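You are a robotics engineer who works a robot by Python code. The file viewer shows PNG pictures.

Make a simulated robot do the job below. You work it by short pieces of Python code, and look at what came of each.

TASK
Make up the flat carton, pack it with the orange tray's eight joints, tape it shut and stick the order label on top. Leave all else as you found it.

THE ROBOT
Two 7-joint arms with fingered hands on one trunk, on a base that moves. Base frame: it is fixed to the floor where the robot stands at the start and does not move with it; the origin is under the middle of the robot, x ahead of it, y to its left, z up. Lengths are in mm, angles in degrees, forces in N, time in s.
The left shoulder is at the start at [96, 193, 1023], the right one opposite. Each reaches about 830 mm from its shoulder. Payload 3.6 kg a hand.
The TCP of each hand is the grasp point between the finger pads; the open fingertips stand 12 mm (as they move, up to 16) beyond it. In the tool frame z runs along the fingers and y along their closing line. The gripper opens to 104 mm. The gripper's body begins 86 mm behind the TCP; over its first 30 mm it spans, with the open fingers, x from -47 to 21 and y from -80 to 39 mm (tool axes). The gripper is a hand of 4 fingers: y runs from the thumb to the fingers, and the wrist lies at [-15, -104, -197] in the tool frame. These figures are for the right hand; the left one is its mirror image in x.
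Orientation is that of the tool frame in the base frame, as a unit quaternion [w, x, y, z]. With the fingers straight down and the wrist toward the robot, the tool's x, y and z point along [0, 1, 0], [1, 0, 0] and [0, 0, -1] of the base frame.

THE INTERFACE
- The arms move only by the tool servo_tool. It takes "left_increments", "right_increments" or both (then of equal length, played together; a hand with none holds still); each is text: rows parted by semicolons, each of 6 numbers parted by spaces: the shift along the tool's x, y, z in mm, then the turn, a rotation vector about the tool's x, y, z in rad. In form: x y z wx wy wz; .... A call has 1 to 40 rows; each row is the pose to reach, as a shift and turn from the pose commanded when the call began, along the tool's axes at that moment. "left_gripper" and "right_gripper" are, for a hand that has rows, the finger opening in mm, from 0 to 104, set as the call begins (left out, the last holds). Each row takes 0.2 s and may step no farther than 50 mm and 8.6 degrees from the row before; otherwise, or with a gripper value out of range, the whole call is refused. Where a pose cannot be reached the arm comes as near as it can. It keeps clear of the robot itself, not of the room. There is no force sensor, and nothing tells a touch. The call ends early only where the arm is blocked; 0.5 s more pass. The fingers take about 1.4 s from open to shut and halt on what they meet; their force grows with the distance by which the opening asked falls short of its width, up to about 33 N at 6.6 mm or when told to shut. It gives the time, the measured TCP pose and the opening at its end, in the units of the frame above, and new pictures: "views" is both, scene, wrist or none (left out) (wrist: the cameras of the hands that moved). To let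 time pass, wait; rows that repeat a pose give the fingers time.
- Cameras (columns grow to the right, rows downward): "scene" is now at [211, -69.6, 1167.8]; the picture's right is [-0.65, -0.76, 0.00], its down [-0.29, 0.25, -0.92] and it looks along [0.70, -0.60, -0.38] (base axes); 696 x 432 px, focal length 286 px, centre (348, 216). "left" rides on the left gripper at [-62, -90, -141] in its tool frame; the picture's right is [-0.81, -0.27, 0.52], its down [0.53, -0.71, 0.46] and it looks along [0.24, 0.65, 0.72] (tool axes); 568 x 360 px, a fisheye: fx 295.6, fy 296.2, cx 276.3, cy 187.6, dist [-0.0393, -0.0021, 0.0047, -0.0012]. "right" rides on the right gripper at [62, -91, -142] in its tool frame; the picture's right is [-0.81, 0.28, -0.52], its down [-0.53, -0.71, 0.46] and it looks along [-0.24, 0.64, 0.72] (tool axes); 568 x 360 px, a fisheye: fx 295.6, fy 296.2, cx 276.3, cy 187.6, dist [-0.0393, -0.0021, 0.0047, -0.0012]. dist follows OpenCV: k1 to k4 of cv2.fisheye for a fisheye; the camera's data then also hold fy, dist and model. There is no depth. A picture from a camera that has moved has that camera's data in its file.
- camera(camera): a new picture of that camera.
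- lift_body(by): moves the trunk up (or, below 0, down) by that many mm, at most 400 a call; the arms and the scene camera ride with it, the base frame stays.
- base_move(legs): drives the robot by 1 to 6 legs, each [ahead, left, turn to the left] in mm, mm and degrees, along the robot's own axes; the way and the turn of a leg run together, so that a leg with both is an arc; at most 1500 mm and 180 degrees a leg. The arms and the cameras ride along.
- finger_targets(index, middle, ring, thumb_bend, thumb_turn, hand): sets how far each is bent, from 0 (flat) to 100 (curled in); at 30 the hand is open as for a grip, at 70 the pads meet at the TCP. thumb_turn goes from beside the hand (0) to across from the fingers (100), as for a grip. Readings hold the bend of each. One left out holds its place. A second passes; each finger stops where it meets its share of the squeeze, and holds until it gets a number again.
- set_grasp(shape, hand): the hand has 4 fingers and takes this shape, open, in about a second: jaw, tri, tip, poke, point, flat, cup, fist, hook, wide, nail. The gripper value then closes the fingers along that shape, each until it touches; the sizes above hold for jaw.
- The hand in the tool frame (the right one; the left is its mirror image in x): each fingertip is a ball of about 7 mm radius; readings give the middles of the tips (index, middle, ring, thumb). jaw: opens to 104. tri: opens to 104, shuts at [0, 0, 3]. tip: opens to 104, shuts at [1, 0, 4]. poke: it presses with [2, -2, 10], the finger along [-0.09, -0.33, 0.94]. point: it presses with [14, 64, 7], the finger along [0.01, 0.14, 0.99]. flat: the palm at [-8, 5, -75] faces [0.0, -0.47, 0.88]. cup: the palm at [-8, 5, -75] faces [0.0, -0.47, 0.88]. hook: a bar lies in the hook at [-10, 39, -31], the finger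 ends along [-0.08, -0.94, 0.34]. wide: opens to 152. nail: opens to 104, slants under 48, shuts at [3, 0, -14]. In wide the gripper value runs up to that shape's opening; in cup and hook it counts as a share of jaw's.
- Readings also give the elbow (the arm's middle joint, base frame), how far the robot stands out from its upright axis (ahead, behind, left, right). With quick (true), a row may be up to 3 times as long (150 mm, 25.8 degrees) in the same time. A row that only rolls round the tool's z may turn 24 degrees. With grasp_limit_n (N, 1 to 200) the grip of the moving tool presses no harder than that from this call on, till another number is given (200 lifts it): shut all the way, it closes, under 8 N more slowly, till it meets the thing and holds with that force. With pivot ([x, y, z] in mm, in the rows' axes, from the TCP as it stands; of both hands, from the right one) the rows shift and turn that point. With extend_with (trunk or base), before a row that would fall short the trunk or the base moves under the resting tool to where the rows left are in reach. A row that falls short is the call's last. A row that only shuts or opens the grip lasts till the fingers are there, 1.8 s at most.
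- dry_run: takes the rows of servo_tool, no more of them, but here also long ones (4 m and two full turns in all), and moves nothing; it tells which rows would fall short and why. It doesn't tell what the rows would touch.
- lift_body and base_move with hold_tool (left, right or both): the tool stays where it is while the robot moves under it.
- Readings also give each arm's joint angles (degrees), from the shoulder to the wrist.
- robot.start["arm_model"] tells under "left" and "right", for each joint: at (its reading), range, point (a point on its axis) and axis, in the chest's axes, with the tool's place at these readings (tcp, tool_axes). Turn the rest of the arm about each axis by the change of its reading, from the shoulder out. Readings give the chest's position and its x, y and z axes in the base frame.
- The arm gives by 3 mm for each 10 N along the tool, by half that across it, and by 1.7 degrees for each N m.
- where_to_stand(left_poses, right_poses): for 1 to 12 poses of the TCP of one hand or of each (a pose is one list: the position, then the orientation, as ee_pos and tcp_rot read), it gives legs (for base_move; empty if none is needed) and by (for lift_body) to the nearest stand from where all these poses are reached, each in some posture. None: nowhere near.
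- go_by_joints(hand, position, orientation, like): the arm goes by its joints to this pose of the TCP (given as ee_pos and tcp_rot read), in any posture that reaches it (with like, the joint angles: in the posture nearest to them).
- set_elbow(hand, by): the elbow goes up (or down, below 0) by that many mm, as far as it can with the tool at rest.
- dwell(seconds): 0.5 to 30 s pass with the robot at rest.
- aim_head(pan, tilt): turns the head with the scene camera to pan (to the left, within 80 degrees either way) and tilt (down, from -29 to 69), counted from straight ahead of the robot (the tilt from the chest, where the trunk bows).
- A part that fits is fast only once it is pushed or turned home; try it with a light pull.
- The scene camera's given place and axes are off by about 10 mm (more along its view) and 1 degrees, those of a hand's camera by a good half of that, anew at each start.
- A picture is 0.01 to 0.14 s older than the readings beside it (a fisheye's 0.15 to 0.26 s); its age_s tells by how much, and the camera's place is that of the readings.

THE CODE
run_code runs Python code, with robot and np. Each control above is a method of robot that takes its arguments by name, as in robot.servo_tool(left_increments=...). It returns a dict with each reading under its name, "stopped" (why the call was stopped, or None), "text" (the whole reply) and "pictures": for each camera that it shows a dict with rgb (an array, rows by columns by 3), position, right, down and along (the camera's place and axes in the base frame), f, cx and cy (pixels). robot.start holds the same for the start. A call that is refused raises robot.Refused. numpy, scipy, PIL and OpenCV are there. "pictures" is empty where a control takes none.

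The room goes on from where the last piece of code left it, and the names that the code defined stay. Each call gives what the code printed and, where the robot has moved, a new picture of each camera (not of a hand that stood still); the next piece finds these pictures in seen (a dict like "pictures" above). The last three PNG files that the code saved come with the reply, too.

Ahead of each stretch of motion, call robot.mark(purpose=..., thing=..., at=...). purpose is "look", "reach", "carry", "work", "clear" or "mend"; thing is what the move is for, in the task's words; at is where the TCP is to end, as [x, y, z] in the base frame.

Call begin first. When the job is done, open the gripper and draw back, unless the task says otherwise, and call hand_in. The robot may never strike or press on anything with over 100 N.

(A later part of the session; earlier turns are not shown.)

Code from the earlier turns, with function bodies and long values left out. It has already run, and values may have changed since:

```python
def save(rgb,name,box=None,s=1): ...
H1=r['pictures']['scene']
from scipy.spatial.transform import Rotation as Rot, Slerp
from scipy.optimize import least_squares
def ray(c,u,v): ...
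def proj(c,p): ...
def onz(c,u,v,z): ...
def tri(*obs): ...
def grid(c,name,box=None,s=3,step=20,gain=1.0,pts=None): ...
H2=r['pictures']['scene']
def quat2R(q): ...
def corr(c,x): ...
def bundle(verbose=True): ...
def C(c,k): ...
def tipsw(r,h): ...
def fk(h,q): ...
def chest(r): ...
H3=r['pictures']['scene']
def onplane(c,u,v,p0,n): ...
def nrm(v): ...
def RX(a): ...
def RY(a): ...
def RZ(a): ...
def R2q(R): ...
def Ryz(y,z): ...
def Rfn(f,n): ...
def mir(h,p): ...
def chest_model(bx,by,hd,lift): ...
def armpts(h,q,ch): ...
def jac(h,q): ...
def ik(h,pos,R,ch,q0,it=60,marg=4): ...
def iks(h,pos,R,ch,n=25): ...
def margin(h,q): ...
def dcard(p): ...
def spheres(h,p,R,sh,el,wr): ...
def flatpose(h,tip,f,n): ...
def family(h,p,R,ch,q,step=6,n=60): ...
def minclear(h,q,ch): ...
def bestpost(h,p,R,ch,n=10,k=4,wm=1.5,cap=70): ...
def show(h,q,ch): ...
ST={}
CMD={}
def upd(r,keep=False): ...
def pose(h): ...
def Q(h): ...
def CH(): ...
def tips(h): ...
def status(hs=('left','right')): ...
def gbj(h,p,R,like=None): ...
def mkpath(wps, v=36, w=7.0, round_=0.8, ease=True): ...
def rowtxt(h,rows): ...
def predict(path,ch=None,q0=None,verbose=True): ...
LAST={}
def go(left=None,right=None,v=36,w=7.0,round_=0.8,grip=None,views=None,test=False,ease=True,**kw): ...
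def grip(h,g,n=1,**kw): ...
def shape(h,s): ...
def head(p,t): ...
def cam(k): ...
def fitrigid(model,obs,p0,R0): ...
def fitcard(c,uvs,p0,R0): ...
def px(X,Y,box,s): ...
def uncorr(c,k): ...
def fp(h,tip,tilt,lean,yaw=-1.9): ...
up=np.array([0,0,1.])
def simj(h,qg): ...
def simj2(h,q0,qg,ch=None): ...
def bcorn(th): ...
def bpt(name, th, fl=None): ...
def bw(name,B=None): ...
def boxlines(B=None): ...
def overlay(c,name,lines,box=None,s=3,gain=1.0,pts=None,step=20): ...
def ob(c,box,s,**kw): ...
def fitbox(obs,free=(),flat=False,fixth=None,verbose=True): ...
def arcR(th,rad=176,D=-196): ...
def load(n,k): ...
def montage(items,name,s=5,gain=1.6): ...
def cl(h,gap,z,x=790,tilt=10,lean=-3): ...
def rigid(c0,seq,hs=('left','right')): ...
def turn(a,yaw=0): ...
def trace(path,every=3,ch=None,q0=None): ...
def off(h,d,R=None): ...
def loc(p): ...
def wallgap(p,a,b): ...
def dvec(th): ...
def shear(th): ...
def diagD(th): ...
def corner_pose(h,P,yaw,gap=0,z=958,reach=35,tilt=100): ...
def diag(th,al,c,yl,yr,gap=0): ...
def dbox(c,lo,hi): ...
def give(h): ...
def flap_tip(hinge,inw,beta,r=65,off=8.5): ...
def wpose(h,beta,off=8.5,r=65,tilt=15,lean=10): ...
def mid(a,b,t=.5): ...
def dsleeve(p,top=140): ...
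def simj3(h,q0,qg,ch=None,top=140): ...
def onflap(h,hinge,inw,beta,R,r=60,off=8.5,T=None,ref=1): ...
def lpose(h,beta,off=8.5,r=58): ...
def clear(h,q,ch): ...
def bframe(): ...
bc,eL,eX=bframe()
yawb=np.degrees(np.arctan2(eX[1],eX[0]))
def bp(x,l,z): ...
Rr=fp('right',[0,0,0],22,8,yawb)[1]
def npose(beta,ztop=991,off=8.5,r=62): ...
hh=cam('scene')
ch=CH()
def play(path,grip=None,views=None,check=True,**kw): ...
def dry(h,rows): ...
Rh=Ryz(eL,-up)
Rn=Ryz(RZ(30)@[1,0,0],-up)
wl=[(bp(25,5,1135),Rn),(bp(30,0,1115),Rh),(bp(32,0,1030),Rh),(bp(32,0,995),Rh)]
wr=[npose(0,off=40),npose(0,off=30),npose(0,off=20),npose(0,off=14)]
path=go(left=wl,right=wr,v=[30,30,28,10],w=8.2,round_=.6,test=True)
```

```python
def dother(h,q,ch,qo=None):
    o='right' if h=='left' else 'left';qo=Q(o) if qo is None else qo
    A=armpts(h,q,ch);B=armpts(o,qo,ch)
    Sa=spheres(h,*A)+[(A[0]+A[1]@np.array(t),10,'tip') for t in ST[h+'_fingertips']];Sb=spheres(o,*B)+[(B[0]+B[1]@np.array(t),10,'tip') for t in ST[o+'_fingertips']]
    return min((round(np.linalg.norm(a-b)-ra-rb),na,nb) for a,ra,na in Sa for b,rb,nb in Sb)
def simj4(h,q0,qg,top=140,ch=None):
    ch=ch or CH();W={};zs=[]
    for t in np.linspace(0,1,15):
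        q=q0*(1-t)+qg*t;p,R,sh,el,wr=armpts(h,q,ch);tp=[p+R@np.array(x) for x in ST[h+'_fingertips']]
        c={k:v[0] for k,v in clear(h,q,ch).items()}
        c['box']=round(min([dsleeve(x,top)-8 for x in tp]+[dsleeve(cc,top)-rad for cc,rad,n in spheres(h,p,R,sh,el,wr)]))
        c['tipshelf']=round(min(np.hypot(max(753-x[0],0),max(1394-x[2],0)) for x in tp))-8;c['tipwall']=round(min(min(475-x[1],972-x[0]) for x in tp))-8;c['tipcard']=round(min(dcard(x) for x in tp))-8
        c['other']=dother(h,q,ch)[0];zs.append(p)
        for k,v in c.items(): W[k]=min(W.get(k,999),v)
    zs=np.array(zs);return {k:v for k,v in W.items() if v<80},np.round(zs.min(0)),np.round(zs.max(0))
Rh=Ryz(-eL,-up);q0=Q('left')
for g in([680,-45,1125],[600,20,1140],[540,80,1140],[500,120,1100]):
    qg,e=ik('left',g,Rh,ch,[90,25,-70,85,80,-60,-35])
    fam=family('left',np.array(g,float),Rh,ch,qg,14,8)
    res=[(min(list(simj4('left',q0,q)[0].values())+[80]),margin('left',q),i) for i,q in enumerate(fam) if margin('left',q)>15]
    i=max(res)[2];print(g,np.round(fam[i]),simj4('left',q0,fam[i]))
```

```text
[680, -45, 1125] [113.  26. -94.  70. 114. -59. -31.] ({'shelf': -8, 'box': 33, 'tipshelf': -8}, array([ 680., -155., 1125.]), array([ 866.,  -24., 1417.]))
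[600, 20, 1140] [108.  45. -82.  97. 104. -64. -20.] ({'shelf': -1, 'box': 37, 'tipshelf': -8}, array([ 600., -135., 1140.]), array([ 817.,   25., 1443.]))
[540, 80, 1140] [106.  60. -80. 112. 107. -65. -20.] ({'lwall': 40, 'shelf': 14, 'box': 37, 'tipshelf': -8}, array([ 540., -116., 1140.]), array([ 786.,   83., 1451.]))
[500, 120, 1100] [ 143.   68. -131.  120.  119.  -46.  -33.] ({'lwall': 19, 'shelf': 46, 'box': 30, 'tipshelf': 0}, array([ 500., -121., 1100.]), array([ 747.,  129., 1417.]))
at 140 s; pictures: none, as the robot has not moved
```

```python
fam=family('left',*pose('left'),ch,Q('left'),8,25)
for q in sorted(fam,key=lambda q:armpts('left',q,ch)[3][2])[::3]: show('left',q,ch)
pre=(bp(15,30,1120),RZ(12)@Rot.from_rotvec(np.radians(-22)*eL).as_matrix()@Rh)
qs,e=ik('left',*pre,ch,[120,19,-129,88,-104,23,-159]);print(e);show('left',qs,ch)
g=bp(30,5,1105)
qg,e=ik('left',g,Rh,ch,[120,25,-120,75,120,-40,-35])
for q in family('left',g,Rh,ch,qg,14,4): print(np.round(q),simj4('left',qs,q))
```

```text
left [  96.   21.  -60.   63.  -90.   75. -173.] el [ 439.  219. 1239.] marg -1 {'shelf': (47, 'fore')}
0.06667011988374558
    left [ 139.   25. -128.  103. -101.   32. -158.] el [ 395.  242. 1421.] marg 14 {}
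[ 121.   24. -112.   72.  130.  -48.  -36.] ({'shelf': 57, 'box': 6, 'tipshelf': 46, 'other': 46}, array([ 618., -171., 1105.]), array([ 818.,   -8., 1289.]))
[ 116.   25. -104.   72.  121.  -52.  -32.] ({'shelf': 56, 'box': 9, 'tipshelf': 34, 'other': 48}, array([ 619., -178., 1105.]), array([ 821.,  -11., 1304.]))
[111.  26. -95.  72. 113. -56. -30.] ({'shelf': 56, 'box': 11, 'tipshelf': 23, 'other': 45}, array([ 618., -185., 1105.]), array([ 824.,  -14., 1321.]))
[106.  26. -86.  72. 105. -61. -28.] ({'shelf': 57, 'box': 13, 'tipshelf': 10, 'other': 39}, array([ 617., -194., 1105.]), array([ 827.,  -16., 1338.]))
[101.  25. -77.  72.  98. -66. -27.] ({'shelf': 56, 'box': 13, 'tipshelf': -6, 'other': 28}, array([ 616., -205., 1105.]), array([ 829.,  -19., 1357.]))
[ 125.   22. -120.   72.  139.  -45.  -41.] ({'shelf': 58, 'box': 3, 'tipshelf': 59, 'other': 45}, array([ 618., -165., 1104.]), array([ 814.,   -4., 1275.]))
[ 129.   19. -127.   72.  148.  -42.  -46.] ({'shelf': 60, 'box': 0, 'tipshelf': 71, 'other': 44}, array([ 617., -160., 1102.]), array([ 812.,    0., 1261.]))
[ 132.   17. -134.   72.  158.  -40.  -51.] ({'shelf': 63, 'box': -3, 'other': 43}, array([ 615., -156., 1099.]), array([ 809.,    5., 1248.]))
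[ 133.   16. -136.   72.  162.  -39.  -54.] ({'shelf': 64, 'box': -5, 'other': 43}, array([ 614., -155., 1098.]), array([ 808.,    7., 1244.]))
at 140 s; pictures: none, as the robot has not moved
```

```python
g1=load('098','left');g2=load('103','left');g3=load('085','left')
montage([(load('079','left'),(30,10,170,150)),(load('090','left'),(20,0,160,150))],'a.png',5,1.6)
grid(hh,'b.png',(135,170,255,230),11,step=10,gain=1.4)
g4=load('068','scene');grid(g4,'c.png',(100,150,240,215),10,step=10,gain=1.4)
```

```text
at 140 s; pictures: a.png, b.png, c.png
```

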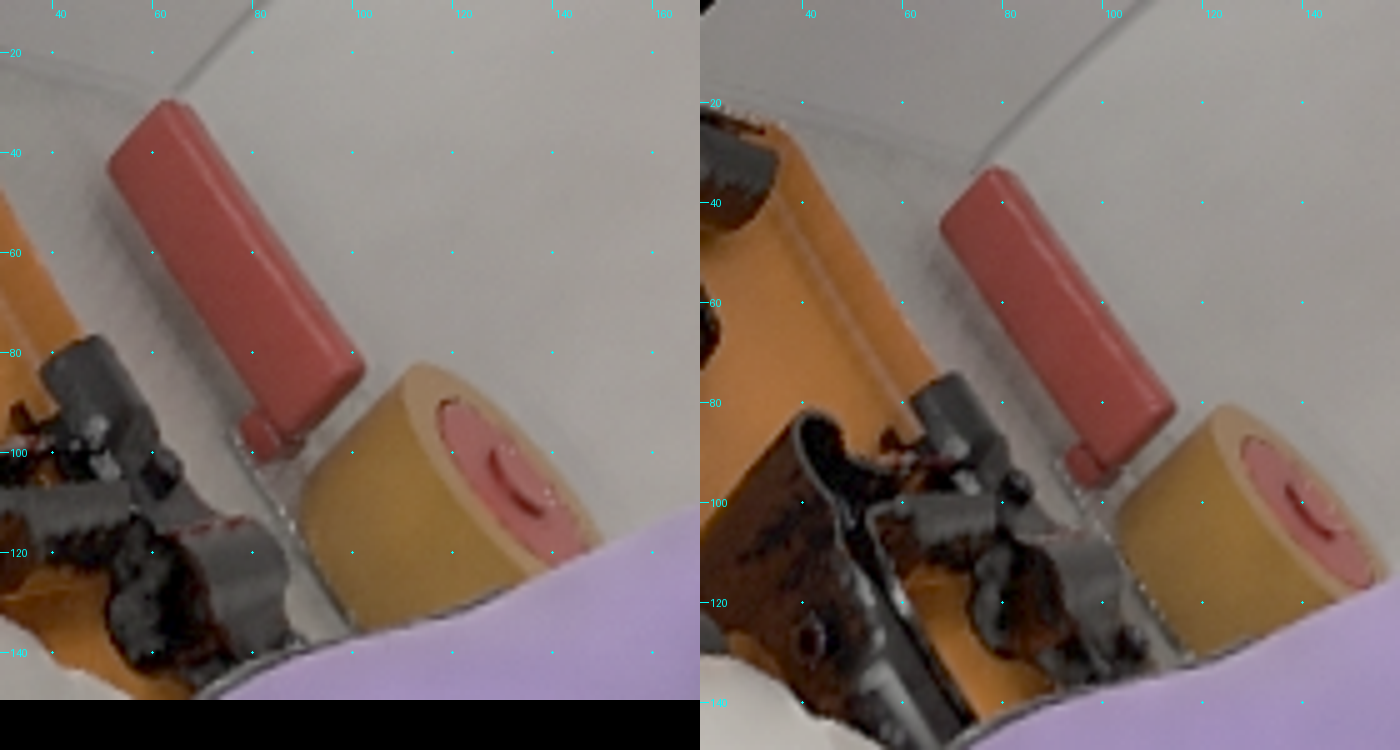

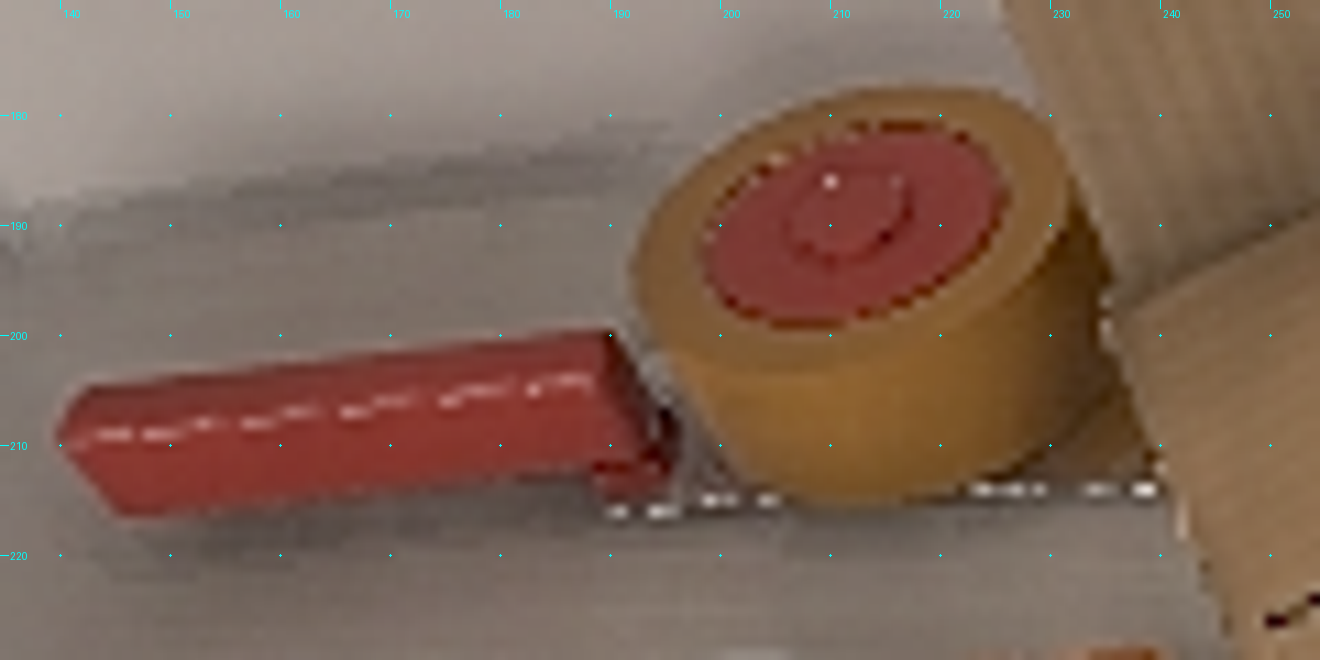

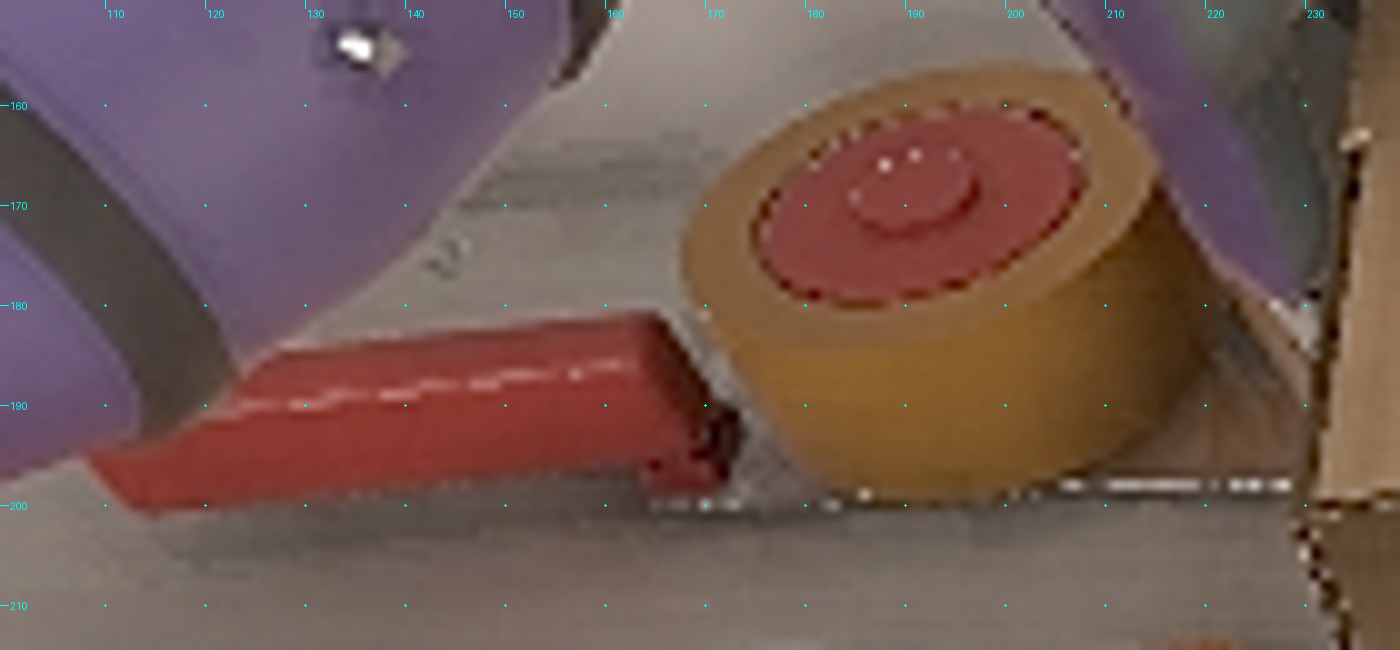

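```python
ga=load('079','left');gb=load('090','left');HG=hh;h2=C(H2,'scene');h1=C(H1,'scene');h3=C(H3,'scene')
print('etn',tri((ga,62,30),(gb,78,33.5),(HG,139.5,209.5),(h2,115.5,223.5),(h1,309.5,215)))
print('ebn',tri((ga,51,43),(gb,67.3,45),(HG,145.5,216.5),(h2,121.5,230.7),(h1,310.5,224)))
print('ftn',tri((ga,101,83),(gb,113,81),(HG,189.5,204),(g4,163.3,186),(h2,166,213.3),(h1,353,221)))
print('fbn',tri((ga,88,97),(gb,101,93),(HG,194.5,211.5),(g4,169,195),(h1,353,231)))
for z in(843,846): print('ftf',onz(HG,189.8,199.3,z),onz(g4,164.5,180.5,z),'etf',onz(HG,142,204.8,z))
print('hub',tri((HG,211.7,188.7),(g4,190.7,168),(h2,187,196.5),(h1,379,213.5),(ga,133.5,106),(gb,142.5,101)))
def circ(c,uvs,z):
    P=np.array([onz(c,*u,z)[:2] for u in uvs]);s=least_squares(lambda x:np.linalg.norm(P-x[:2],axis=1)-x[2],[*P.mean(0),50]);return s.x
print('roll',circ(HG,[(191.8,194.5),(200,183.5),(217,177.5),(231.8,187),(222,199),(207,203.3)],852),circ(g4,[(167.5,175),(180,160.5),(200,156),(215.5,166),(205,178.5),(185,184.3)],852))
c49=load('049','left');c46=load('046','left');c41=load('041','left')
print('roller',tri((c49,276,76.7),(c46,234.3,61.5),(c41,201,52.7),(h1,415,231.3),(h2,224.3,201.5)))
print('r',circ(c49,[(261.5,78),(278,61.5),(290.5,74),(275,92)],852),'blade',onz(c49,296,47.5,852),onz(c46,251,38.5,852),onz(c41,213.3,34.5,852))
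print('span',onz(c49,262,73,852),onz(c49,305,0,852))
```

```text
etn (array([857.8, 393.1, 843.8]), [1.7, 4.1, 2.1, 2.2, 3.2])
ebn (array([857.9, 393. , 815.4]), [2.0, 3.8, 1.9, 2.5, 2.5])
ftn (array([844. , 262.6, 849.8]), [1.7, 2.0, 1.3, 0.2, 2.4, 1.9])
fbn (array([844.7, 262.4, 820.3]), [1.4, 1.7, 1.4, 1.7, 2.3])
ftf [872.2 269.  843. ] [872.9 270.1 843. ] etf [876.3 394.8 843. ]
ftf [868.7 267.1 846. ] [868.9 267.7 846. ] etf [872.9 392.3 846. ]
hub (array([886.4, 206.2, 858. ]), [0.6, 1.1, 1.7, 0.7, 1.2, 2.9])
roll [888.2 207.9  53. ] [890.2 207.7  54.2]
roller (array([822.3, 105.1, 857. ]), [0.9, 0.8, 2.2, 1.8, 2.2])
r [823.6 102.   11.9] blade [848.6 112.2 852. ] [849.1 112.  852. ] [850.6 112.2 852. ]
span [815.5 111.7 852. ] [873.2 141.  852. ]
at 140 s; pictures: none, as the robot has not moved
```

```python
GH=nrm([0.103,0.995,0]);GU=np.array([GH[1],-GH[0],0]);G0=np.array([823,103.5,829.])
GUNHOME=(G0.copy(),np.array([GH,GU,-up]).T)   # columns: along handle, roll side, h x u (closed side)
Rdown=Ryz([1,0,0],-up)
Rgl=Rot.from_rotvec(np.radians(-6)*GH).as_matrix()@Ryz(GU,-up);pgl=G0+188*GH+16.5*GU+[0,0,-3]
wl=[(np.array([660,60,1150.]),RY(-18)@RZ(-15)@Rdown),(np.array([640,175,1130.]),RY(-35)@Rdown)]
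Rr2=fp('right',[0,0,0],30,8,8)[1]
wr=[off('right',[-5,-60,50]),(np.array([560,-330,1260.]),Rr2)]
path=go(left=wl,right=wr,test=True);q=predict(path,verbose=False)
ch2=chest_model(107,-10,0,110)
for h in q:
    p,R=path[h][-1];q[h],e=ik(h,p+[0,55,-140],R,ch2,q[h]);print(round(e,1),end='');show(h,q[h],ch2)
qg,e=ik('left',pgl+[-25,0,110],Rgl,ch2,[90,25,-55,50,80,-75,85]);print(e);show('left',qg,ch2)
print(simj4('left',q['left'],qg,ch=ch2))
qq,e=ik('left',pgl,Rgl,ch2,qg);print(e);show('left',qq,ch2)
```

```text
pred left 14 rows err 2.0 marg 1 q [  38.   47.  -15.  129. -163.   68. -140.] {'lwall': (22, 'fore', 11), 'sill': (54, 'fore', 13), 'shelf': (51, 'fore', 0)}
pred right 14 rows err 0.4 marg 15 q [ 66.  69. -16. 102. 107. -89. 107.] {}
dry: every row is in reach
left fingertips at the last pose, as now bent (base frame): [[689.0, 170.0, 1161.0], [690.0, 187.0, 1160.0], [687.0, 204.0, 1163.0], [592.0, 176.0, 1094.0]]
right fingertips at the last pose, as now bent (base frame): [[616.0, -381.0, 1193.0], [602.0, -379.0, 1173.0], [577.0, -383.0, 1170.0], [619.0, -389.0, 1246.0]]
7.0    left [  42.   43.   -5.  136. -160.   72. -146.] el [263. 395. 920.] marg 4 {'lwall': (34, 'fore'), 'sill': (-4, 'fore'), 'tray': (99, 'fore')}
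0.3    right [ 65.  77.  -7. 109. 112. -85. 107.] el [ 244. -504. 1095.] marg 30 {'card': (42, 'fore')}
0.1459045750720979
    left [104.  40. -64.  59.  64. -56.  11.] el [ 428.  364. 1087.] marg 57 {'lwall': (60, 'fore')}
({'lwall': 34, 'sill': -4, 'tray': 74, 'box': -5, 'tipwall': 26}, array([640.,  54., 936.]), array([ 894.,  302., 1189.]))
0.20630817338965152
    left [ 97.  28. -64.  35.  69. -42.  -3.] el [ 449.  310. 1049.] marg 33 {'lwall': (99, 'fore'), 'bwall': (90, 'palm'), 'table': (78, 'palm'), 'tray': (49, 'palm')}
at 140 s; pictures: scene
```

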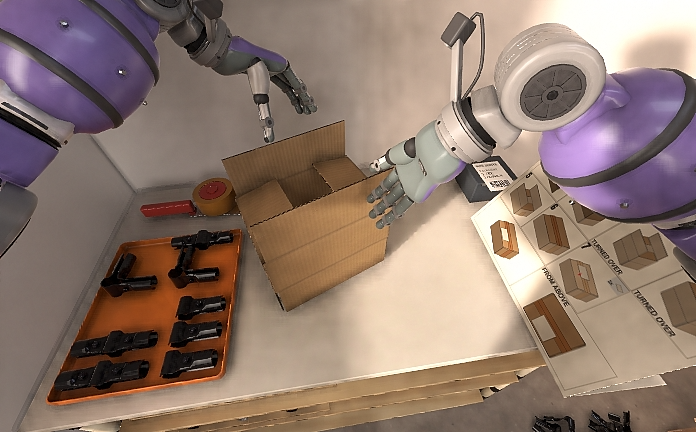

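```python
import itertools,time
t0=time.time();out=[]
for x,y,z,tl_ in itertools.product((700,760),(170,230),(1020,1100),(10,30)):
    S=(np.array([x,y,z],float),RY(-tl_)@RZ(-10)@Rdown)
    w0=(np.array([700,y-40,1150.]),RY(-12)@RZ(-20)@Rdown)
    pth=mkpath({'left':[w0,S]});q=Q('left');worst=999;em=0
    for p,R in pth['left']:
        q,e=ik('left',p,R,ch,q,it=15,marg=1);em=max(em,e);worst=min(worst,min(v[0] for v in clear('left',q,ch).values()))
    qf=q.copy();qf[4]+=180;qf[5]*=-1;qf[6]+=180
    s=simj4('left',q,qf);out.append((min(list(s[0].values())+[80]),x,y,z,tl_,round(em,1),worst,np.round(q),s[0]))
for o in sorted(out,key=lambda o:-o[0])[:8]: print(o)
print(time.time()-t0)
```

```text
(45, 760, 230, 1100, 30, np.float64(1.2), 42, array([  77.,   58.,  -61.,   93., -142.,   37., -144.]), {'lwall': 45, 'box': 50, 'tipshelf': 67})
(38, 700, 230, 1020, 10, np.float64(1.2), 40, array([  78.,   60.,  -66.,   94., -126.,   48., -151.]), {'lwall': 41, 'box': 38})
(38, 760, 230, 1020, 10, np.float64(1.1), 50, array([  82.,   49.,  -66.,   76., -121.,   47., -162.]), {'lwall': 77, 'box': 38})
(25, 700, 230, 1020, 30, np.float64(1.2), 26, array([  61.,   65.,  -58.,  103., -163.,   32., -125.]), {'lwall': 27, 'box': 25})
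(20, 760, 170, 1100, 30, np.float64(0.6), 50, array([  80.,   53.,  -64.,   97., -151.,   44., -134.]), {'lwall': 64, 'box': 20, 'tipshelf': 67})
(18, 700, 230, 1100, 30, np.float64(1.2), 18, array([  73.,   68.,  -60.,  108., -148.,   39., -133.]), {'lwall': 18, 'box': 62})
(18, 760, 230, 1020, 30, np.float64(1.1), 43, array([  67.,   55.,  -59.,   88., -153.,   29., -138.]), {'lwall': 56, 'box': 18})
(15, 700, 170, 1100, 30, np.float64(0.6), 36, array([  76.,   62.,  -64.,  112., -155.,   48., -126.]), {'lwall': 36, 'box': 15})
1.8446450233459473
at 140 s; pictures: none, as the robot has not moved
```

```python
robot.mark(purpose="reach",thing="tape gun",at=[float(x) for x in pgl])
wl=[(np.array([705,150,1150.]),RY(-12)@RZ(-20)@Rdown),(np.array([760,230,1070.]),RY(-20)@RZ(-10)@Rdown)]
wr=[off('right',[10,-60,60]),(np.array([590,-270,1250.]),Rr2)]
path=mkpath({'left':wl,'right':wr});predict(path);r=play(path);status()
q0=Q('left');gp=np.array([785,232,1085.])
qf=q0.copy();qf[4]+=180;qf[5]*=-1;qf[6]+=180
qg,e=ik('left',gp,RY(-10)@Rgl,ch,qf);print(e,np.round(qg),simj4('left',q0,qg))
```

```text
pred left 12 rows err 0.9 marg 1 q [  82.   55.  -65.   86. -129.   42. -153.] {'lwall': (55, 'fore', 9), 'shelf': (50, 'fore', 0)}
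pred right 12 rows err 0.5 marg 15 q [ 72.  60. -23. 104.  98. -88. 114.] {}
left tcp [ 760.1  231.9 1069.1] err [ 0.1  1.9 -0.9] rot [0.2 0.  0.1] q [  80.   54.  -62.   85. -130.   43. -155.] el [328.7, 369.1, 1204.4] w 103.7 {'lwall': (58, 'fore')}
right tcp [ 590.9 -269.7 1252. ] err [0.9 0.3 2. ] rot [-0.1  0.3  0.5] q [ 73.  59. -24. 103.  98. -89. 114.] el [298.3, -519.5, 1204.4] w 0.0 {}
t 142.7 base [105.5, -65.5, 0.1] chest [121.9, -62.9, 1281.0]
0.07243385147843526 [ 86.  48. -62.  76.  55. -49.  23.] ({'lwall': 58, 'box': 48, 'tipshelf': 46}, array([ 761.,  116., 1069.]), array([ 845.,  295., 1298.]))
at 143 s; pictures: scene, right, left
```

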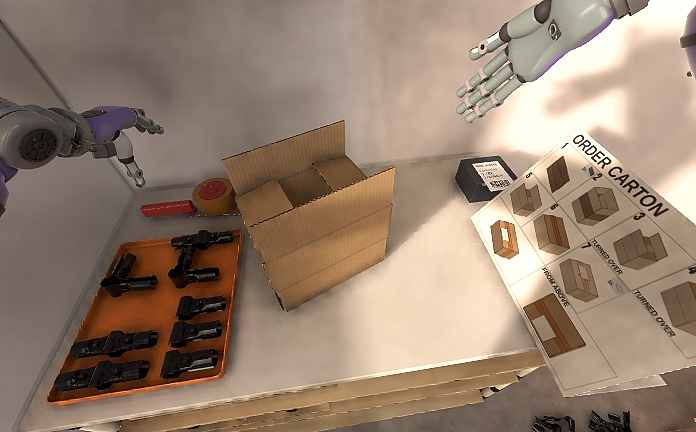

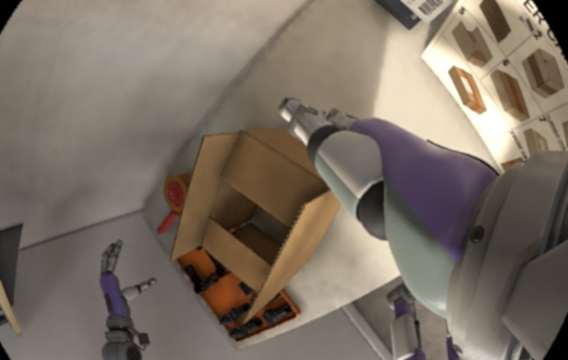

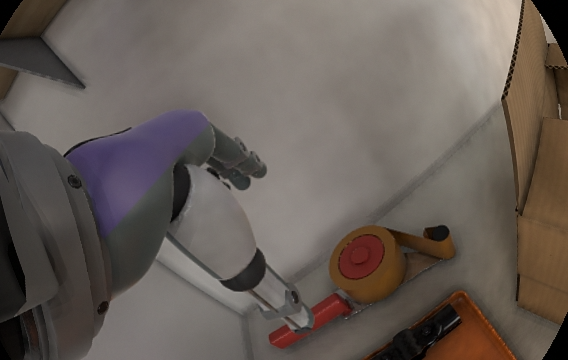

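```python
LG1=C(seen['left'],'left')
def dbr(p):
    pts=[np.array([985-195*t*s,325,1280+116*t]) for t in np.linspace(0,1,8) for s in(1,.5)];return min(np.linalg.norm(p-x) for x in pts)
m=999
for t in np.linspace(0,1,21):
    A=armpts('left',q0*(1-t)+qg*t,ch);m=min(m,*[dbr(A[0]+A[1]@np.array(x))-10 for x in ST['left_fingertips']],*[dbr(c)-rad for c,rad,n in spheres('left',*A)])
print('bracket',m)
if m>30:
    try: r=gbj('left',gp,RY(-10)@Rgl,like=qg);status()
    except robot.Refused as e: print(e)
```

```text
bracket 62.64882172124882
left tcp [ 785.1  232.3 1084.1] err [ 0.1  0.3 -0.9] rot [-0.  -0.1 -0.1] q [ 86.  48. -63.  76.  55. -48.  23.] el [359.4, 344.4, 1213.1] w 103.7 {}
right tcp [ 589.2 -269.  1250.4] err [-0.8  1.   0.4] rot [-0.2 -0.2  0.3] q [ 72.  59. -24. 103.  98. -88. 114.] el [296.1, -517.4, 1206.4] w 0.0 {}
t 146.9 base [105.5, -65.5, 0.1] chest [121.3, -65.2, 1281.6]
at 147 s; pictures: scene, left
```

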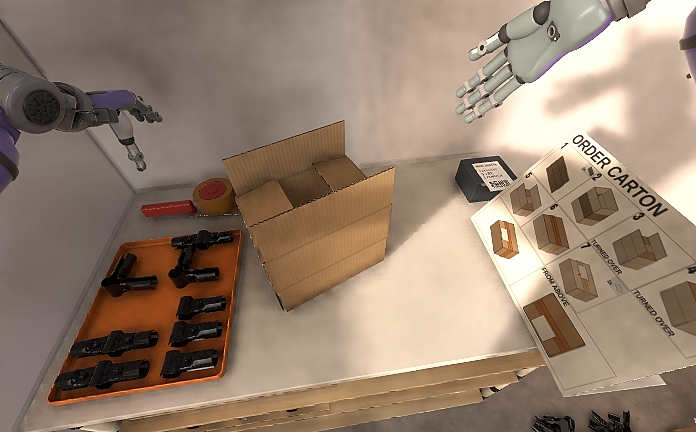

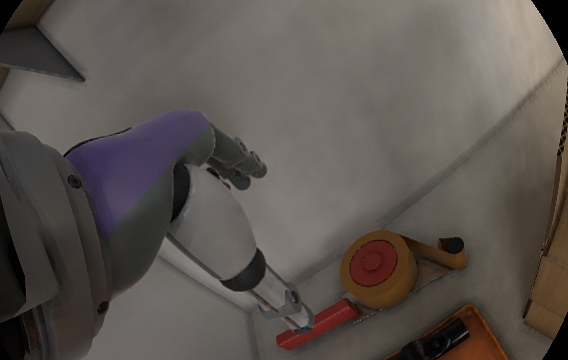

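```python
for by,lf in((-65,110),(-35,110),(-35,140),(-20,130)):
    ch2=chest_model(107,by,0,lf);print(by,lf);q={}
    for h in CMD:
        q[h],e=ik(h,CMD[h][0]+[0,by+65,lf-250],CMD[h][1],ch2,Q(h));show(h,q[h],ch2)
    for t in(6,12):
        qq,e=ik('left',pgl,Rot.from_rotvec(np.radians(-t)*GH).as_matrix()@Ryz(GU,-up),ch2,q['left']);print(t,round(e,1),end='');show('left',qq,ch2)
```

```text
-65 110
    left [ 93.  54. -59.  87.  52. -52.  28.] el [ 367.  367. 1064.] marg 57 {'lwall': (59, 'fore'), 'sill': (66, 'fore')}
    right [ 77.  64. -17. 111. 101. -88. 117.] el [ 305. -532. 1063.] marg 27 {'card': (4, 'fore')}
6 1.0    left [102.  23. -57.  11.  81. -41. -30.] el [ 467.  226. 1071.] marg 9 {'lwall': (99, 'fore'), 'bwall': (91, 'palm'), 'table': (78, 'palm'), 'tray': (49, 'palm')}
12 0.4    left [ 94.  33. -60.  34.  76. -35. -14.] el [ 434.  280. 1042.] marg 32 {'lwall': (98, 'fore'), 'bwall': (99, 'palm'), 'table': (77, 'palm'), 'tray': (41, 'palm')}
-35 110
    left [ 93.  54. -59.  87.  52. -52.  28.] el [ 367.  397. 1064.] marg 57 {'lwall': (29, 'fore'), 'sill': (51, 'fore')}
    right [ 77.  64. -17. 111. 101. -88. 117.] el [ 305. -502. 1063.] marg 27 {'card': (30, 'fore')}
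6 0.1    left [ 98.  28. -61.  29.  72. -42. -12.] el [ 452.  281. 1052.] marg 27 {'lwall': (99, 'fore'), 'bwall': (90, 'palm'), 'table': (78, 'palm'), 'tray': (49, 'palm')}
12 0.1    left [ 93.  34. -62.  42.  69. -36.  -3.] el [ 431.  312. 1037.] marg 40 {'lwall': (97, 'fore'), 'bwall': (99, 'palm'), 'table': (77, 'palm'), 'tray': (41, 'palm')}
-35 140
    left [ 91.  53. -59.  85.  52. -51.  27.] el [ 365.  393. 1096.] marg 59 {'lwall': (33, 'fore'), 'sill': (68, 'fore')}
    right [ 76.  63. -18. 110. 100. -88. 117.] el [ 303. -499. 1094.] marg 27 {'card': (47, 'fore')}
6 8.2    left [ 98.  17. -63.   6.  88. -36. -31.] el [ 464.  226. 1090.] marg 4 {'bwall': (95, 'palm'), 'table': (78, 'palm'), 'tray': (47, 'palm')}
12 0.2    left [ 91.  27. -61.  27.  77. -31. -17.] el [ 439.  278. 1063.] marg 25 {'lwall': (98, 'fore'), 'bwall': (99, 'palm'), 'table': (77, 'palm'), 'tray': (41, 'palm')}
-20 130
    left [ 92.  53. -59.  85.  52. -51.  27.] el [ 365.  409. 1085.] marg 59 {'lwall': (16, 'fore'), 'sill': (57, 'fore')}
    right [ 76.  63. -18. 110. 101. -88. 117.] el [ 303. -485. 1084.] marg 27 {'card': (55, 'fore')}
6 0.2    left [ 96.  22. -60.  20.  74. -39. -17.] el [ 457.  268. 1071.] marg 18 {'lwall': (99, 'fore'), 'bwall': (90, 'palm'), 'table': (78, 'palm'), 'tray': (49, 'palm')}
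12 0.2    left [ 91.  30. -62.  37.  69. -33.  -5.] el [ 433.  308. 1051.] marg 35 {'lwall': (98, 'fore'), 'bwall': (99, 'palm'), 'table': (77, 'palm'), 'tray': (41, 'palm')}
at 147 s; pictures: none, as the robot has not moved
```

```python
import inspect, time
names=[k for k,v in globals().items() if callable(v) and getattr(v,'__module__',None) in (None,'__main__') or (hasattr(v,'__code__') and not k.startswith('_'))]
out=[]
for k in names:
    try: out.append(k+str(inspect.signature(globals()[k])))
    except Exception as e: out.append(k)
print('\n'.join(out))
```

```text
save(rgb, name, box=None, s=1)
least_squares(fun, x0, jac='2-point', bounds=(-inf, inf), method='trf', ftol=1e-08, xtol=1e-08, gtol=1e-08, x_scale=None, loss='linear', f_scale=1.0, diff_step=None, tr_solver=None, tr_options=None, jac_sparsity=None, max_nfev=None, verbose=0, args=(), kwargs=None, callback=None, workers=None)
ray(c, u, v)
proj(c, p)
onz(c, u, v, z)
tri(*obs)
grid(c, name, box=None, s=3, step=20, gain=1.0, pts=None)
quat2R(q)
corr(c, x)
bundle(verbose=True)
C(c, k)
tipsw(r, h)
fk(h, q)
chest(r)
onplane(c, u, v, p0, n)
nrm(v)
RX(a)
RY(a)
RZ(a)
R2q(R)
Ryz(y, z)
Rfn(f, n)
mir(h, p)
chest_model(bx, by, hd, lift)
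armpts(h, q, ch)
jac(h, q)
ik(h, pos, R, ch, q0, it=60, marg=4)
iks(h, pos, R, ch, n=25)
margin(h, q)
dcard(p)
spheres(h, p, R, sh, el, wr)
clear(h, q, ch)
flatpose(h, tip, f, n)
family(h, p, R, ch, q, step=6, n=60)
minclear(h, q, ch)
bestpost(h, p, R, ch, n=10, k=4, wm=1.5, cap=70)
show(h, q, ch)
upd(r, keep=False)
pose(h)
Q(h)
CH()
tips(h)
status(hs=('left', 'right'))
gbj(h, p, R, like=None)
gaussian_filter1d(input, sigma, axis=-1, order=0, output=None, mode='reflect', cval=0.0, truncate=4.0, *, radius=None)
mkpath(wps, v=36, w=7.0, round_=0.8, ease=True)
rowtxt(h, rows)
predict(path, ch=None, q0=None, verbose=True)
play(path, grip=None, views=None, check=True, **kw)
go(left=None, right=None, v=36, w=7.0, round_=0.8, grip=None, views=None, test=False, ease=True, **kw)
grip(h, g, n=1, **kw)
shape(h, s)
head(p, t)
cam(k)
fitrigid(model, obs, p0, R0)
fitcard(c, uvs, p0, R0)
px(X, Y, box, s)
uncorr(c, k)
fp(h, tip, tilt, lean, yaw=-1.9)
simj(h, qg)
simj2(h, q0, qg, ch=None)
arcR(th, rad=176, D=-196)
bcorn(th)
bpt(name, th, fl=None)
bw(name, B=None)
fitbox(obs, free=(), flat=False, fixth=None, verbose=True)
boxlines(B=None)
overlay(c, name, lines, box=None, s=3, gain=1.0, pts=None, step=20)
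ob(c, box, s, **kw)
load(n, k)
montage(items, name, s=5, gain=1.6)
cl(h, gap, z, x=790, tilt=10, lean=-3)
rigid(c0, seq, hs=('left', 'right'))
turn(a, yaw=0)
trace(path, every=3, ch=None, q0=None)
off(h, d, R=None)
loc(p)
wallgap(p, a, b)
dvec(th)
shear(th)
diagD(th)
corner_pose(h, P, yaw, gap=0, z=958, reach=35, tilt=100)
diag(th, al, c, yl, yr, gap=0)
dbox(c, lo, hi)
give(h)
flap_tip(hinge, inw, beta, r=65, off=8.5)
wpose(h, beta, off=8.5, r=65, tilt=15, lean=10)
mid(a, b, t=0.5)
dsleeve(p, top=140)
simj3(h, q0, qg, ch=None, top=140)
onflap(h, hinge, inw, beta, R, r=60, off=8.5, T=None, ref=1)
lpose(h, beta, off=8.5, r=58)
bframe()
bp(x, l, z)
npose(beta, ztop=991, off=8.5, r=62)
dry(h, rows)
dother(h, q, ch, qo=None)
simj4(h, q0, qg, top=140, ch=None)
circ(c, uvs, z)
dbr(p)
at 147 s; pictures: none, as the robot has not moved
```

```python
for k in ['scene','left','right']:
    c=cam(k); save(c['rgb'],f'/tmp/n_{k}.png',s=2)
status()
import dis
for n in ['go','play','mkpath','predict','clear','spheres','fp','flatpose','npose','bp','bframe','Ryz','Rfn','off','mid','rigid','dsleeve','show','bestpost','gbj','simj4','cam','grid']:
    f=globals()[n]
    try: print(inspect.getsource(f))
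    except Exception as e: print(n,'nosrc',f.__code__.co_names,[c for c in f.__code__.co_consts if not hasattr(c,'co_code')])
```

```text
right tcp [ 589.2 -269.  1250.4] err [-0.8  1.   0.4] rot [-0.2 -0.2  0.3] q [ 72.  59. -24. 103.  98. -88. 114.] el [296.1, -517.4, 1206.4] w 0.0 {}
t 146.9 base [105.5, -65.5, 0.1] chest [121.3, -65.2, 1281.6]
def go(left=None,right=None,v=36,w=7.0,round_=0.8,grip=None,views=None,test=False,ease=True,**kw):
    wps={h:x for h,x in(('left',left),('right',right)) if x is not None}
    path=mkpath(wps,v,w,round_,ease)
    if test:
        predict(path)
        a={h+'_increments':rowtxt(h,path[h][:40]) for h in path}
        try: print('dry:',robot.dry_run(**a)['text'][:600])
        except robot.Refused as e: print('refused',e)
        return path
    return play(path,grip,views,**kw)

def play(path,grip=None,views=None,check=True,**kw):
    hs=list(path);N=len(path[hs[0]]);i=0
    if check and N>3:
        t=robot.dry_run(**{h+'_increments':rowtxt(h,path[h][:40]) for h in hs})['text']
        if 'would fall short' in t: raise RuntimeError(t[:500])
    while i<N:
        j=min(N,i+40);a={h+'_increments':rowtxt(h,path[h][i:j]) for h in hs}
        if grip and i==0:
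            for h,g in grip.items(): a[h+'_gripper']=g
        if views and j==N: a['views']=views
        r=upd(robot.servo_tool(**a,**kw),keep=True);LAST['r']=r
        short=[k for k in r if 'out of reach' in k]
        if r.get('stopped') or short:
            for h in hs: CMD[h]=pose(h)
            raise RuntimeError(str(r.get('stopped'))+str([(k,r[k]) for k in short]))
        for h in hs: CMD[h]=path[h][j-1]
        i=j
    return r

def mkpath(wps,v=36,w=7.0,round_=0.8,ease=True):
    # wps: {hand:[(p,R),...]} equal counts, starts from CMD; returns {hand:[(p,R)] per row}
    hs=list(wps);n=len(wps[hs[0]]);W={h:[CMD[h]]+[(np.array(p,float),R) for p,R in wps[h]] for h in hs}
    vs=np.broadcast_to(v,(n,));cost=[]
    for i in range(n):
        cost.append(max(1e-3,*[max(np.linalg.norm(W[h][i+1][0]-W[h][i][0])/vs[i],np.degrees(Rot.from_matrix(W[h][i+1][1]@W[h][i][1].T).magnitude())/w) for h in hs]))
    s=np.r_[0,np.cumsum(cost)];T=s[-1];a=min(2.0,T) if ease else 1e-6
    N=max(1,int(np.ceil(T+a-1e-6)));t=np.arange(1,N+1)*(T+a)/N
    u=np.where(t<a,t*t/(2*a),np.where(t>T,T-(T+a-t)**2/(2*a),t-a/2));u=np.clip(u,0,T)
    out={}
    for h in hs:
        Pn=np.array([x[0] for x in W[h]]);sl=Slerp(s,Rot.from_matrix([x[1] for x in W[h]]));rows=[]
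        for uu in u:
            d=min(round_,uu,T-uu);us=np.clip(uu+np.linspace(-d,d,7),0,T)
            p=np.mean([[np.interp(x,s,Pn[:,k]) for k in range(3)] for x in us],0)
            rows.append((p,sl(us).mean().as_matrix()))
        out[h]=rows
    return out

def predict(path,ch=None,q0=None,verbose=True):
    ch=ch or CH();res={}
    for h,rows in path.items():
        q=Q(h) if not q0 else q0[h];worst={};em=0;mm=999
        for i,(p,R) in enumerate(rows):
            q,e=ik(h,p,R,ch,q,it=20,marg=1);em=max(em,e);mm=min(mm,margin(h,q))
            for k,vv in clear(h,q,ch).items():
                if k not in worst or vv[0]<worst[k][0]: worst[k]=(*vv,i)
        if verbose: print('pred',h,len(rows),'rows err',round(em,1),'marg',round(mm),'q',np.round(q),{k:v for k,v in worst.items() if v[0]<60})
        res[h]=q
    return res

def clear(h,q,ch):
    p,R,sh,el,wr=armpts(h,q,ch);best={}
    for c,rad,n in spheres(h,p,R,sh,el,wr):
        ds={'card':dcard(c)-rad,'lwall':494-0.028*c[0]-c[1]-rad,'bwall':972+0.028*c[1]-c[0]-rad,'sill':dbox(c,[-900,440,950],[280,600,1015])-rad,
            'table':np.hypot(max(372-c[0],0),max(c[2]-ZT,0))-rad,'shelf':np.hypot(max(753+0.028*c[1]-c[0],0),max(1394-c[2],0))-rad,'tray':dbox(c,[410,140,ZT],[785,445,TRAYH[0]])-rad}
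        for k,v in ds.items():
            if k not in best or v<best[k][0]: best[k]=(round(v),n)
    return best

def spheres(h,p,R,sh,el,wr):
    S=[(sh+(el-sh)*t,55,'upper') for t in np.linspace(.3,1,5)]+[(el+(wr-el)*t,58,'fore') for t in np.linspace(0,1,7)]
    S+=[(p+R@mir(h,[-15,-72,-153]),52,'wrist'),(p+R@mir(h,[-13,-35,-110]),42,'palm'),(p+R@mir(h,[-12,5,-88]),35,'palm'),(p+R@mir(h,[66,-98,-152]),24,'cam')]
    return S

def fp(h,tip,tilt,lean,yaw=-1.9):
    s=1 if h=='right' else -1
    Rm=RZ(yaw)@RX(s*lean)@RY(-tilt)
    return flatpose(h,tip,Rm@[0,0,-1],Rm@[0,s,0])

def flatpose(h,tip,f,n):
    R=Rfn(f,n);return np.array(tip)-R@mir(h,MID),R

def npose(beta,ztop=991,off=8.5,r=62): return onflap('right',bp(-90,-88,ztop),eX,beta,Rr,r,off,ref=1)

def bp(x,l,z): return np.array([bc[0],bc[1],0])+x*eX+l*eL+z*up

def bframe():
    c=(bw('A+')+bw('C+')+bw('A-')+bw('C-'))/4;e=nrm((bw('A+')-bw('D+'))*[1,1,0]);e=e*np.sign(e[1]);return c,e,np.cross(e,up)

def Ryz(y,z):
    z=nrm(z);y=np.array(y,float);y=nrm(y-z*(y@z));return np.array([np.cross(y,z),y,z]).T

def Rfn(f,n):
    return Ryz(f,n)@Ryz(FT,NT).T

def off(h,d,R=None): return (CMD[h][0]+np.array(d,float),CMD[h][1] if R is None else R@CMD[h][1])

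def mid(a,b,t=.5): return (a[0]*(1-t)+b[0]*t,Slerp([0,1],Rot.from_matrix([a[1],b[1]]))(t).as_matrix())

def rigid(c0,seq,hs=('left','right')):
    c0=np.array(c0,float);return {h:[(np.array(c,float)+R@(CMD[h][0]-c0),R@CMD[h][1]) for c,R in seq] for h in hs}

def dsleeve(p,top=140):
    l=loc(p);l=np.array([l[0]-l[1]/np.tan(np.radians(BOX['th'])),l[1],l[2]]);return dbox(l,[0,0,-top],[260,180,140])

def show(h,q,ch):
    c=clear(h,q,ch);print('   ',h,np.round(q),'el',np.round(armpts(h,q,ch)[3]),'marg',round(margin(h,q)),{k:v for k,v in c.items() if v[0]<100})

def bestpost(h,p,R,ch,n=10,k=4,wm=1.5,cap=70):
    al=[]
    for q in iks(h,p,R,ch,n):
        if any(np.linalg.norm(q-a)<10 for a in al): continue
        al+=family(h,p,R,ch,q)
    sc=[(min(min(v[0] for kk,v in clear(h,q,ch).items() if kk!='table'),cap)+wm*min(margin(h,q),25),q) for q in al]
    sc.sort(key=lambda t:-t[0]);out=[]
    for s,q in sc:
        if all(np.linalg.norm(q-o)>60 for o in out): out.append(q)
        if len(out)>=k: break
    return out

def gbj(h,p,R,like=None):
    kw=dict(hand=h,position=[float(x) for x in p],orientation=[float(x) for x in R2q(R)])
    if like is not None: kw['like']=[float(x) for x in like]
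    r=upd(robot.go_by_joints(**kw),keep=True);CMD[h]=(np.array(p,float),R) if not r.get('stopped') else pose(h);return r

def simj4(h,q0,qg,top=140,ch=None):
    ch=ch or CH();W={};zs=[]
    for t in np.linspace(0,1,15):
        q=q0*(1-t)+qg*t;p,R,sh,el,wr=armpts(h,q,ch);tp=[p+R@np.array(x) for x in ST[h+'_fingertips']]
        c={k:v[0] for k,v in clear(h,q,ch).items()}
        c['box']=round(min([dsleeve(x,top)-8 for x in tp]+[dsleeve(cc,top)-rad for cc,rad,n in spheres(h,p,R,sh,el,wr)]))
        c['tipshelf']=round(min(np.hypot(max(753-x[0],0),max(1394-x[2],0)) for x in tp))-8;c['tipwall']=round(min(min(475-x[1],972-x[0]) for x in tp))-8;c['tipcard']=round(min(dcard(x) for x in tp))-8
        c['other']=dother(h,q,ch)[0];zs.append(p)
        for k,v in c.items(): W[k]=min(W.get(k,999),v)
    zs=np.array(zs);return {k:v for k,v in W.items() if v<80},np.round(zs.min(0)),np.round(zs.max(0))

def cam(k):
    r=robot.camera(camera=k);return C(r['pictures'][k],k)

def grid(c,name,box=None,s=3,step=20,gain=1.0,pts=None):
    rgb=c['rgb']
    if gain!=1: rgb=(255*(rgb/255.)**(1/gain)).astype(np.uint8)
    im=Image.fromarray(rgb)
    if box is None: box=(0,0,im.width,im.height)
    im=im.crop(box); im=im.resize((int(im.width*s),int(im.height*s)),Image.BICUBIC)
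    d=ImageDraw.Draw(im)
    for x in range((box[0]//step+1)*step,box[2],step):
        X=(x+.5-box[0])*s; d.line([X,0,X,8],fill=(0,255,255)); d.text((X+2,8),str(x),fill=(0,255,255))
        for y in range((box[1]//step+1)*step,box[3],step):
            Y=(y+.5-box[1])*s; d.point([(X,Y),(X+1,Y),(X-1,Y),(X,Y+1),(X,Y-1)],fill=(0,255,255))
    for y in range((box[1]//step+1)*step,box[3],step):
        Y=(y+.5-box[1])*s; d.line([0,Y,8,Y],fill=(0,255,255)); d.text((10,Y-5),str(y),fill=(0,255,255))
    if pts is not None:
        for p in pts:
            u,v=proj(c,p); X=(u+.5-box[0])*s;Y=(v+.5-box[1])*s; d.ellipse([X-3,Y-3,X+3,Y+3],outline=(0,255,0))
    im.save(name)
at 147 s; pictures: n_scene.png, n_left.png, n_right.png
```

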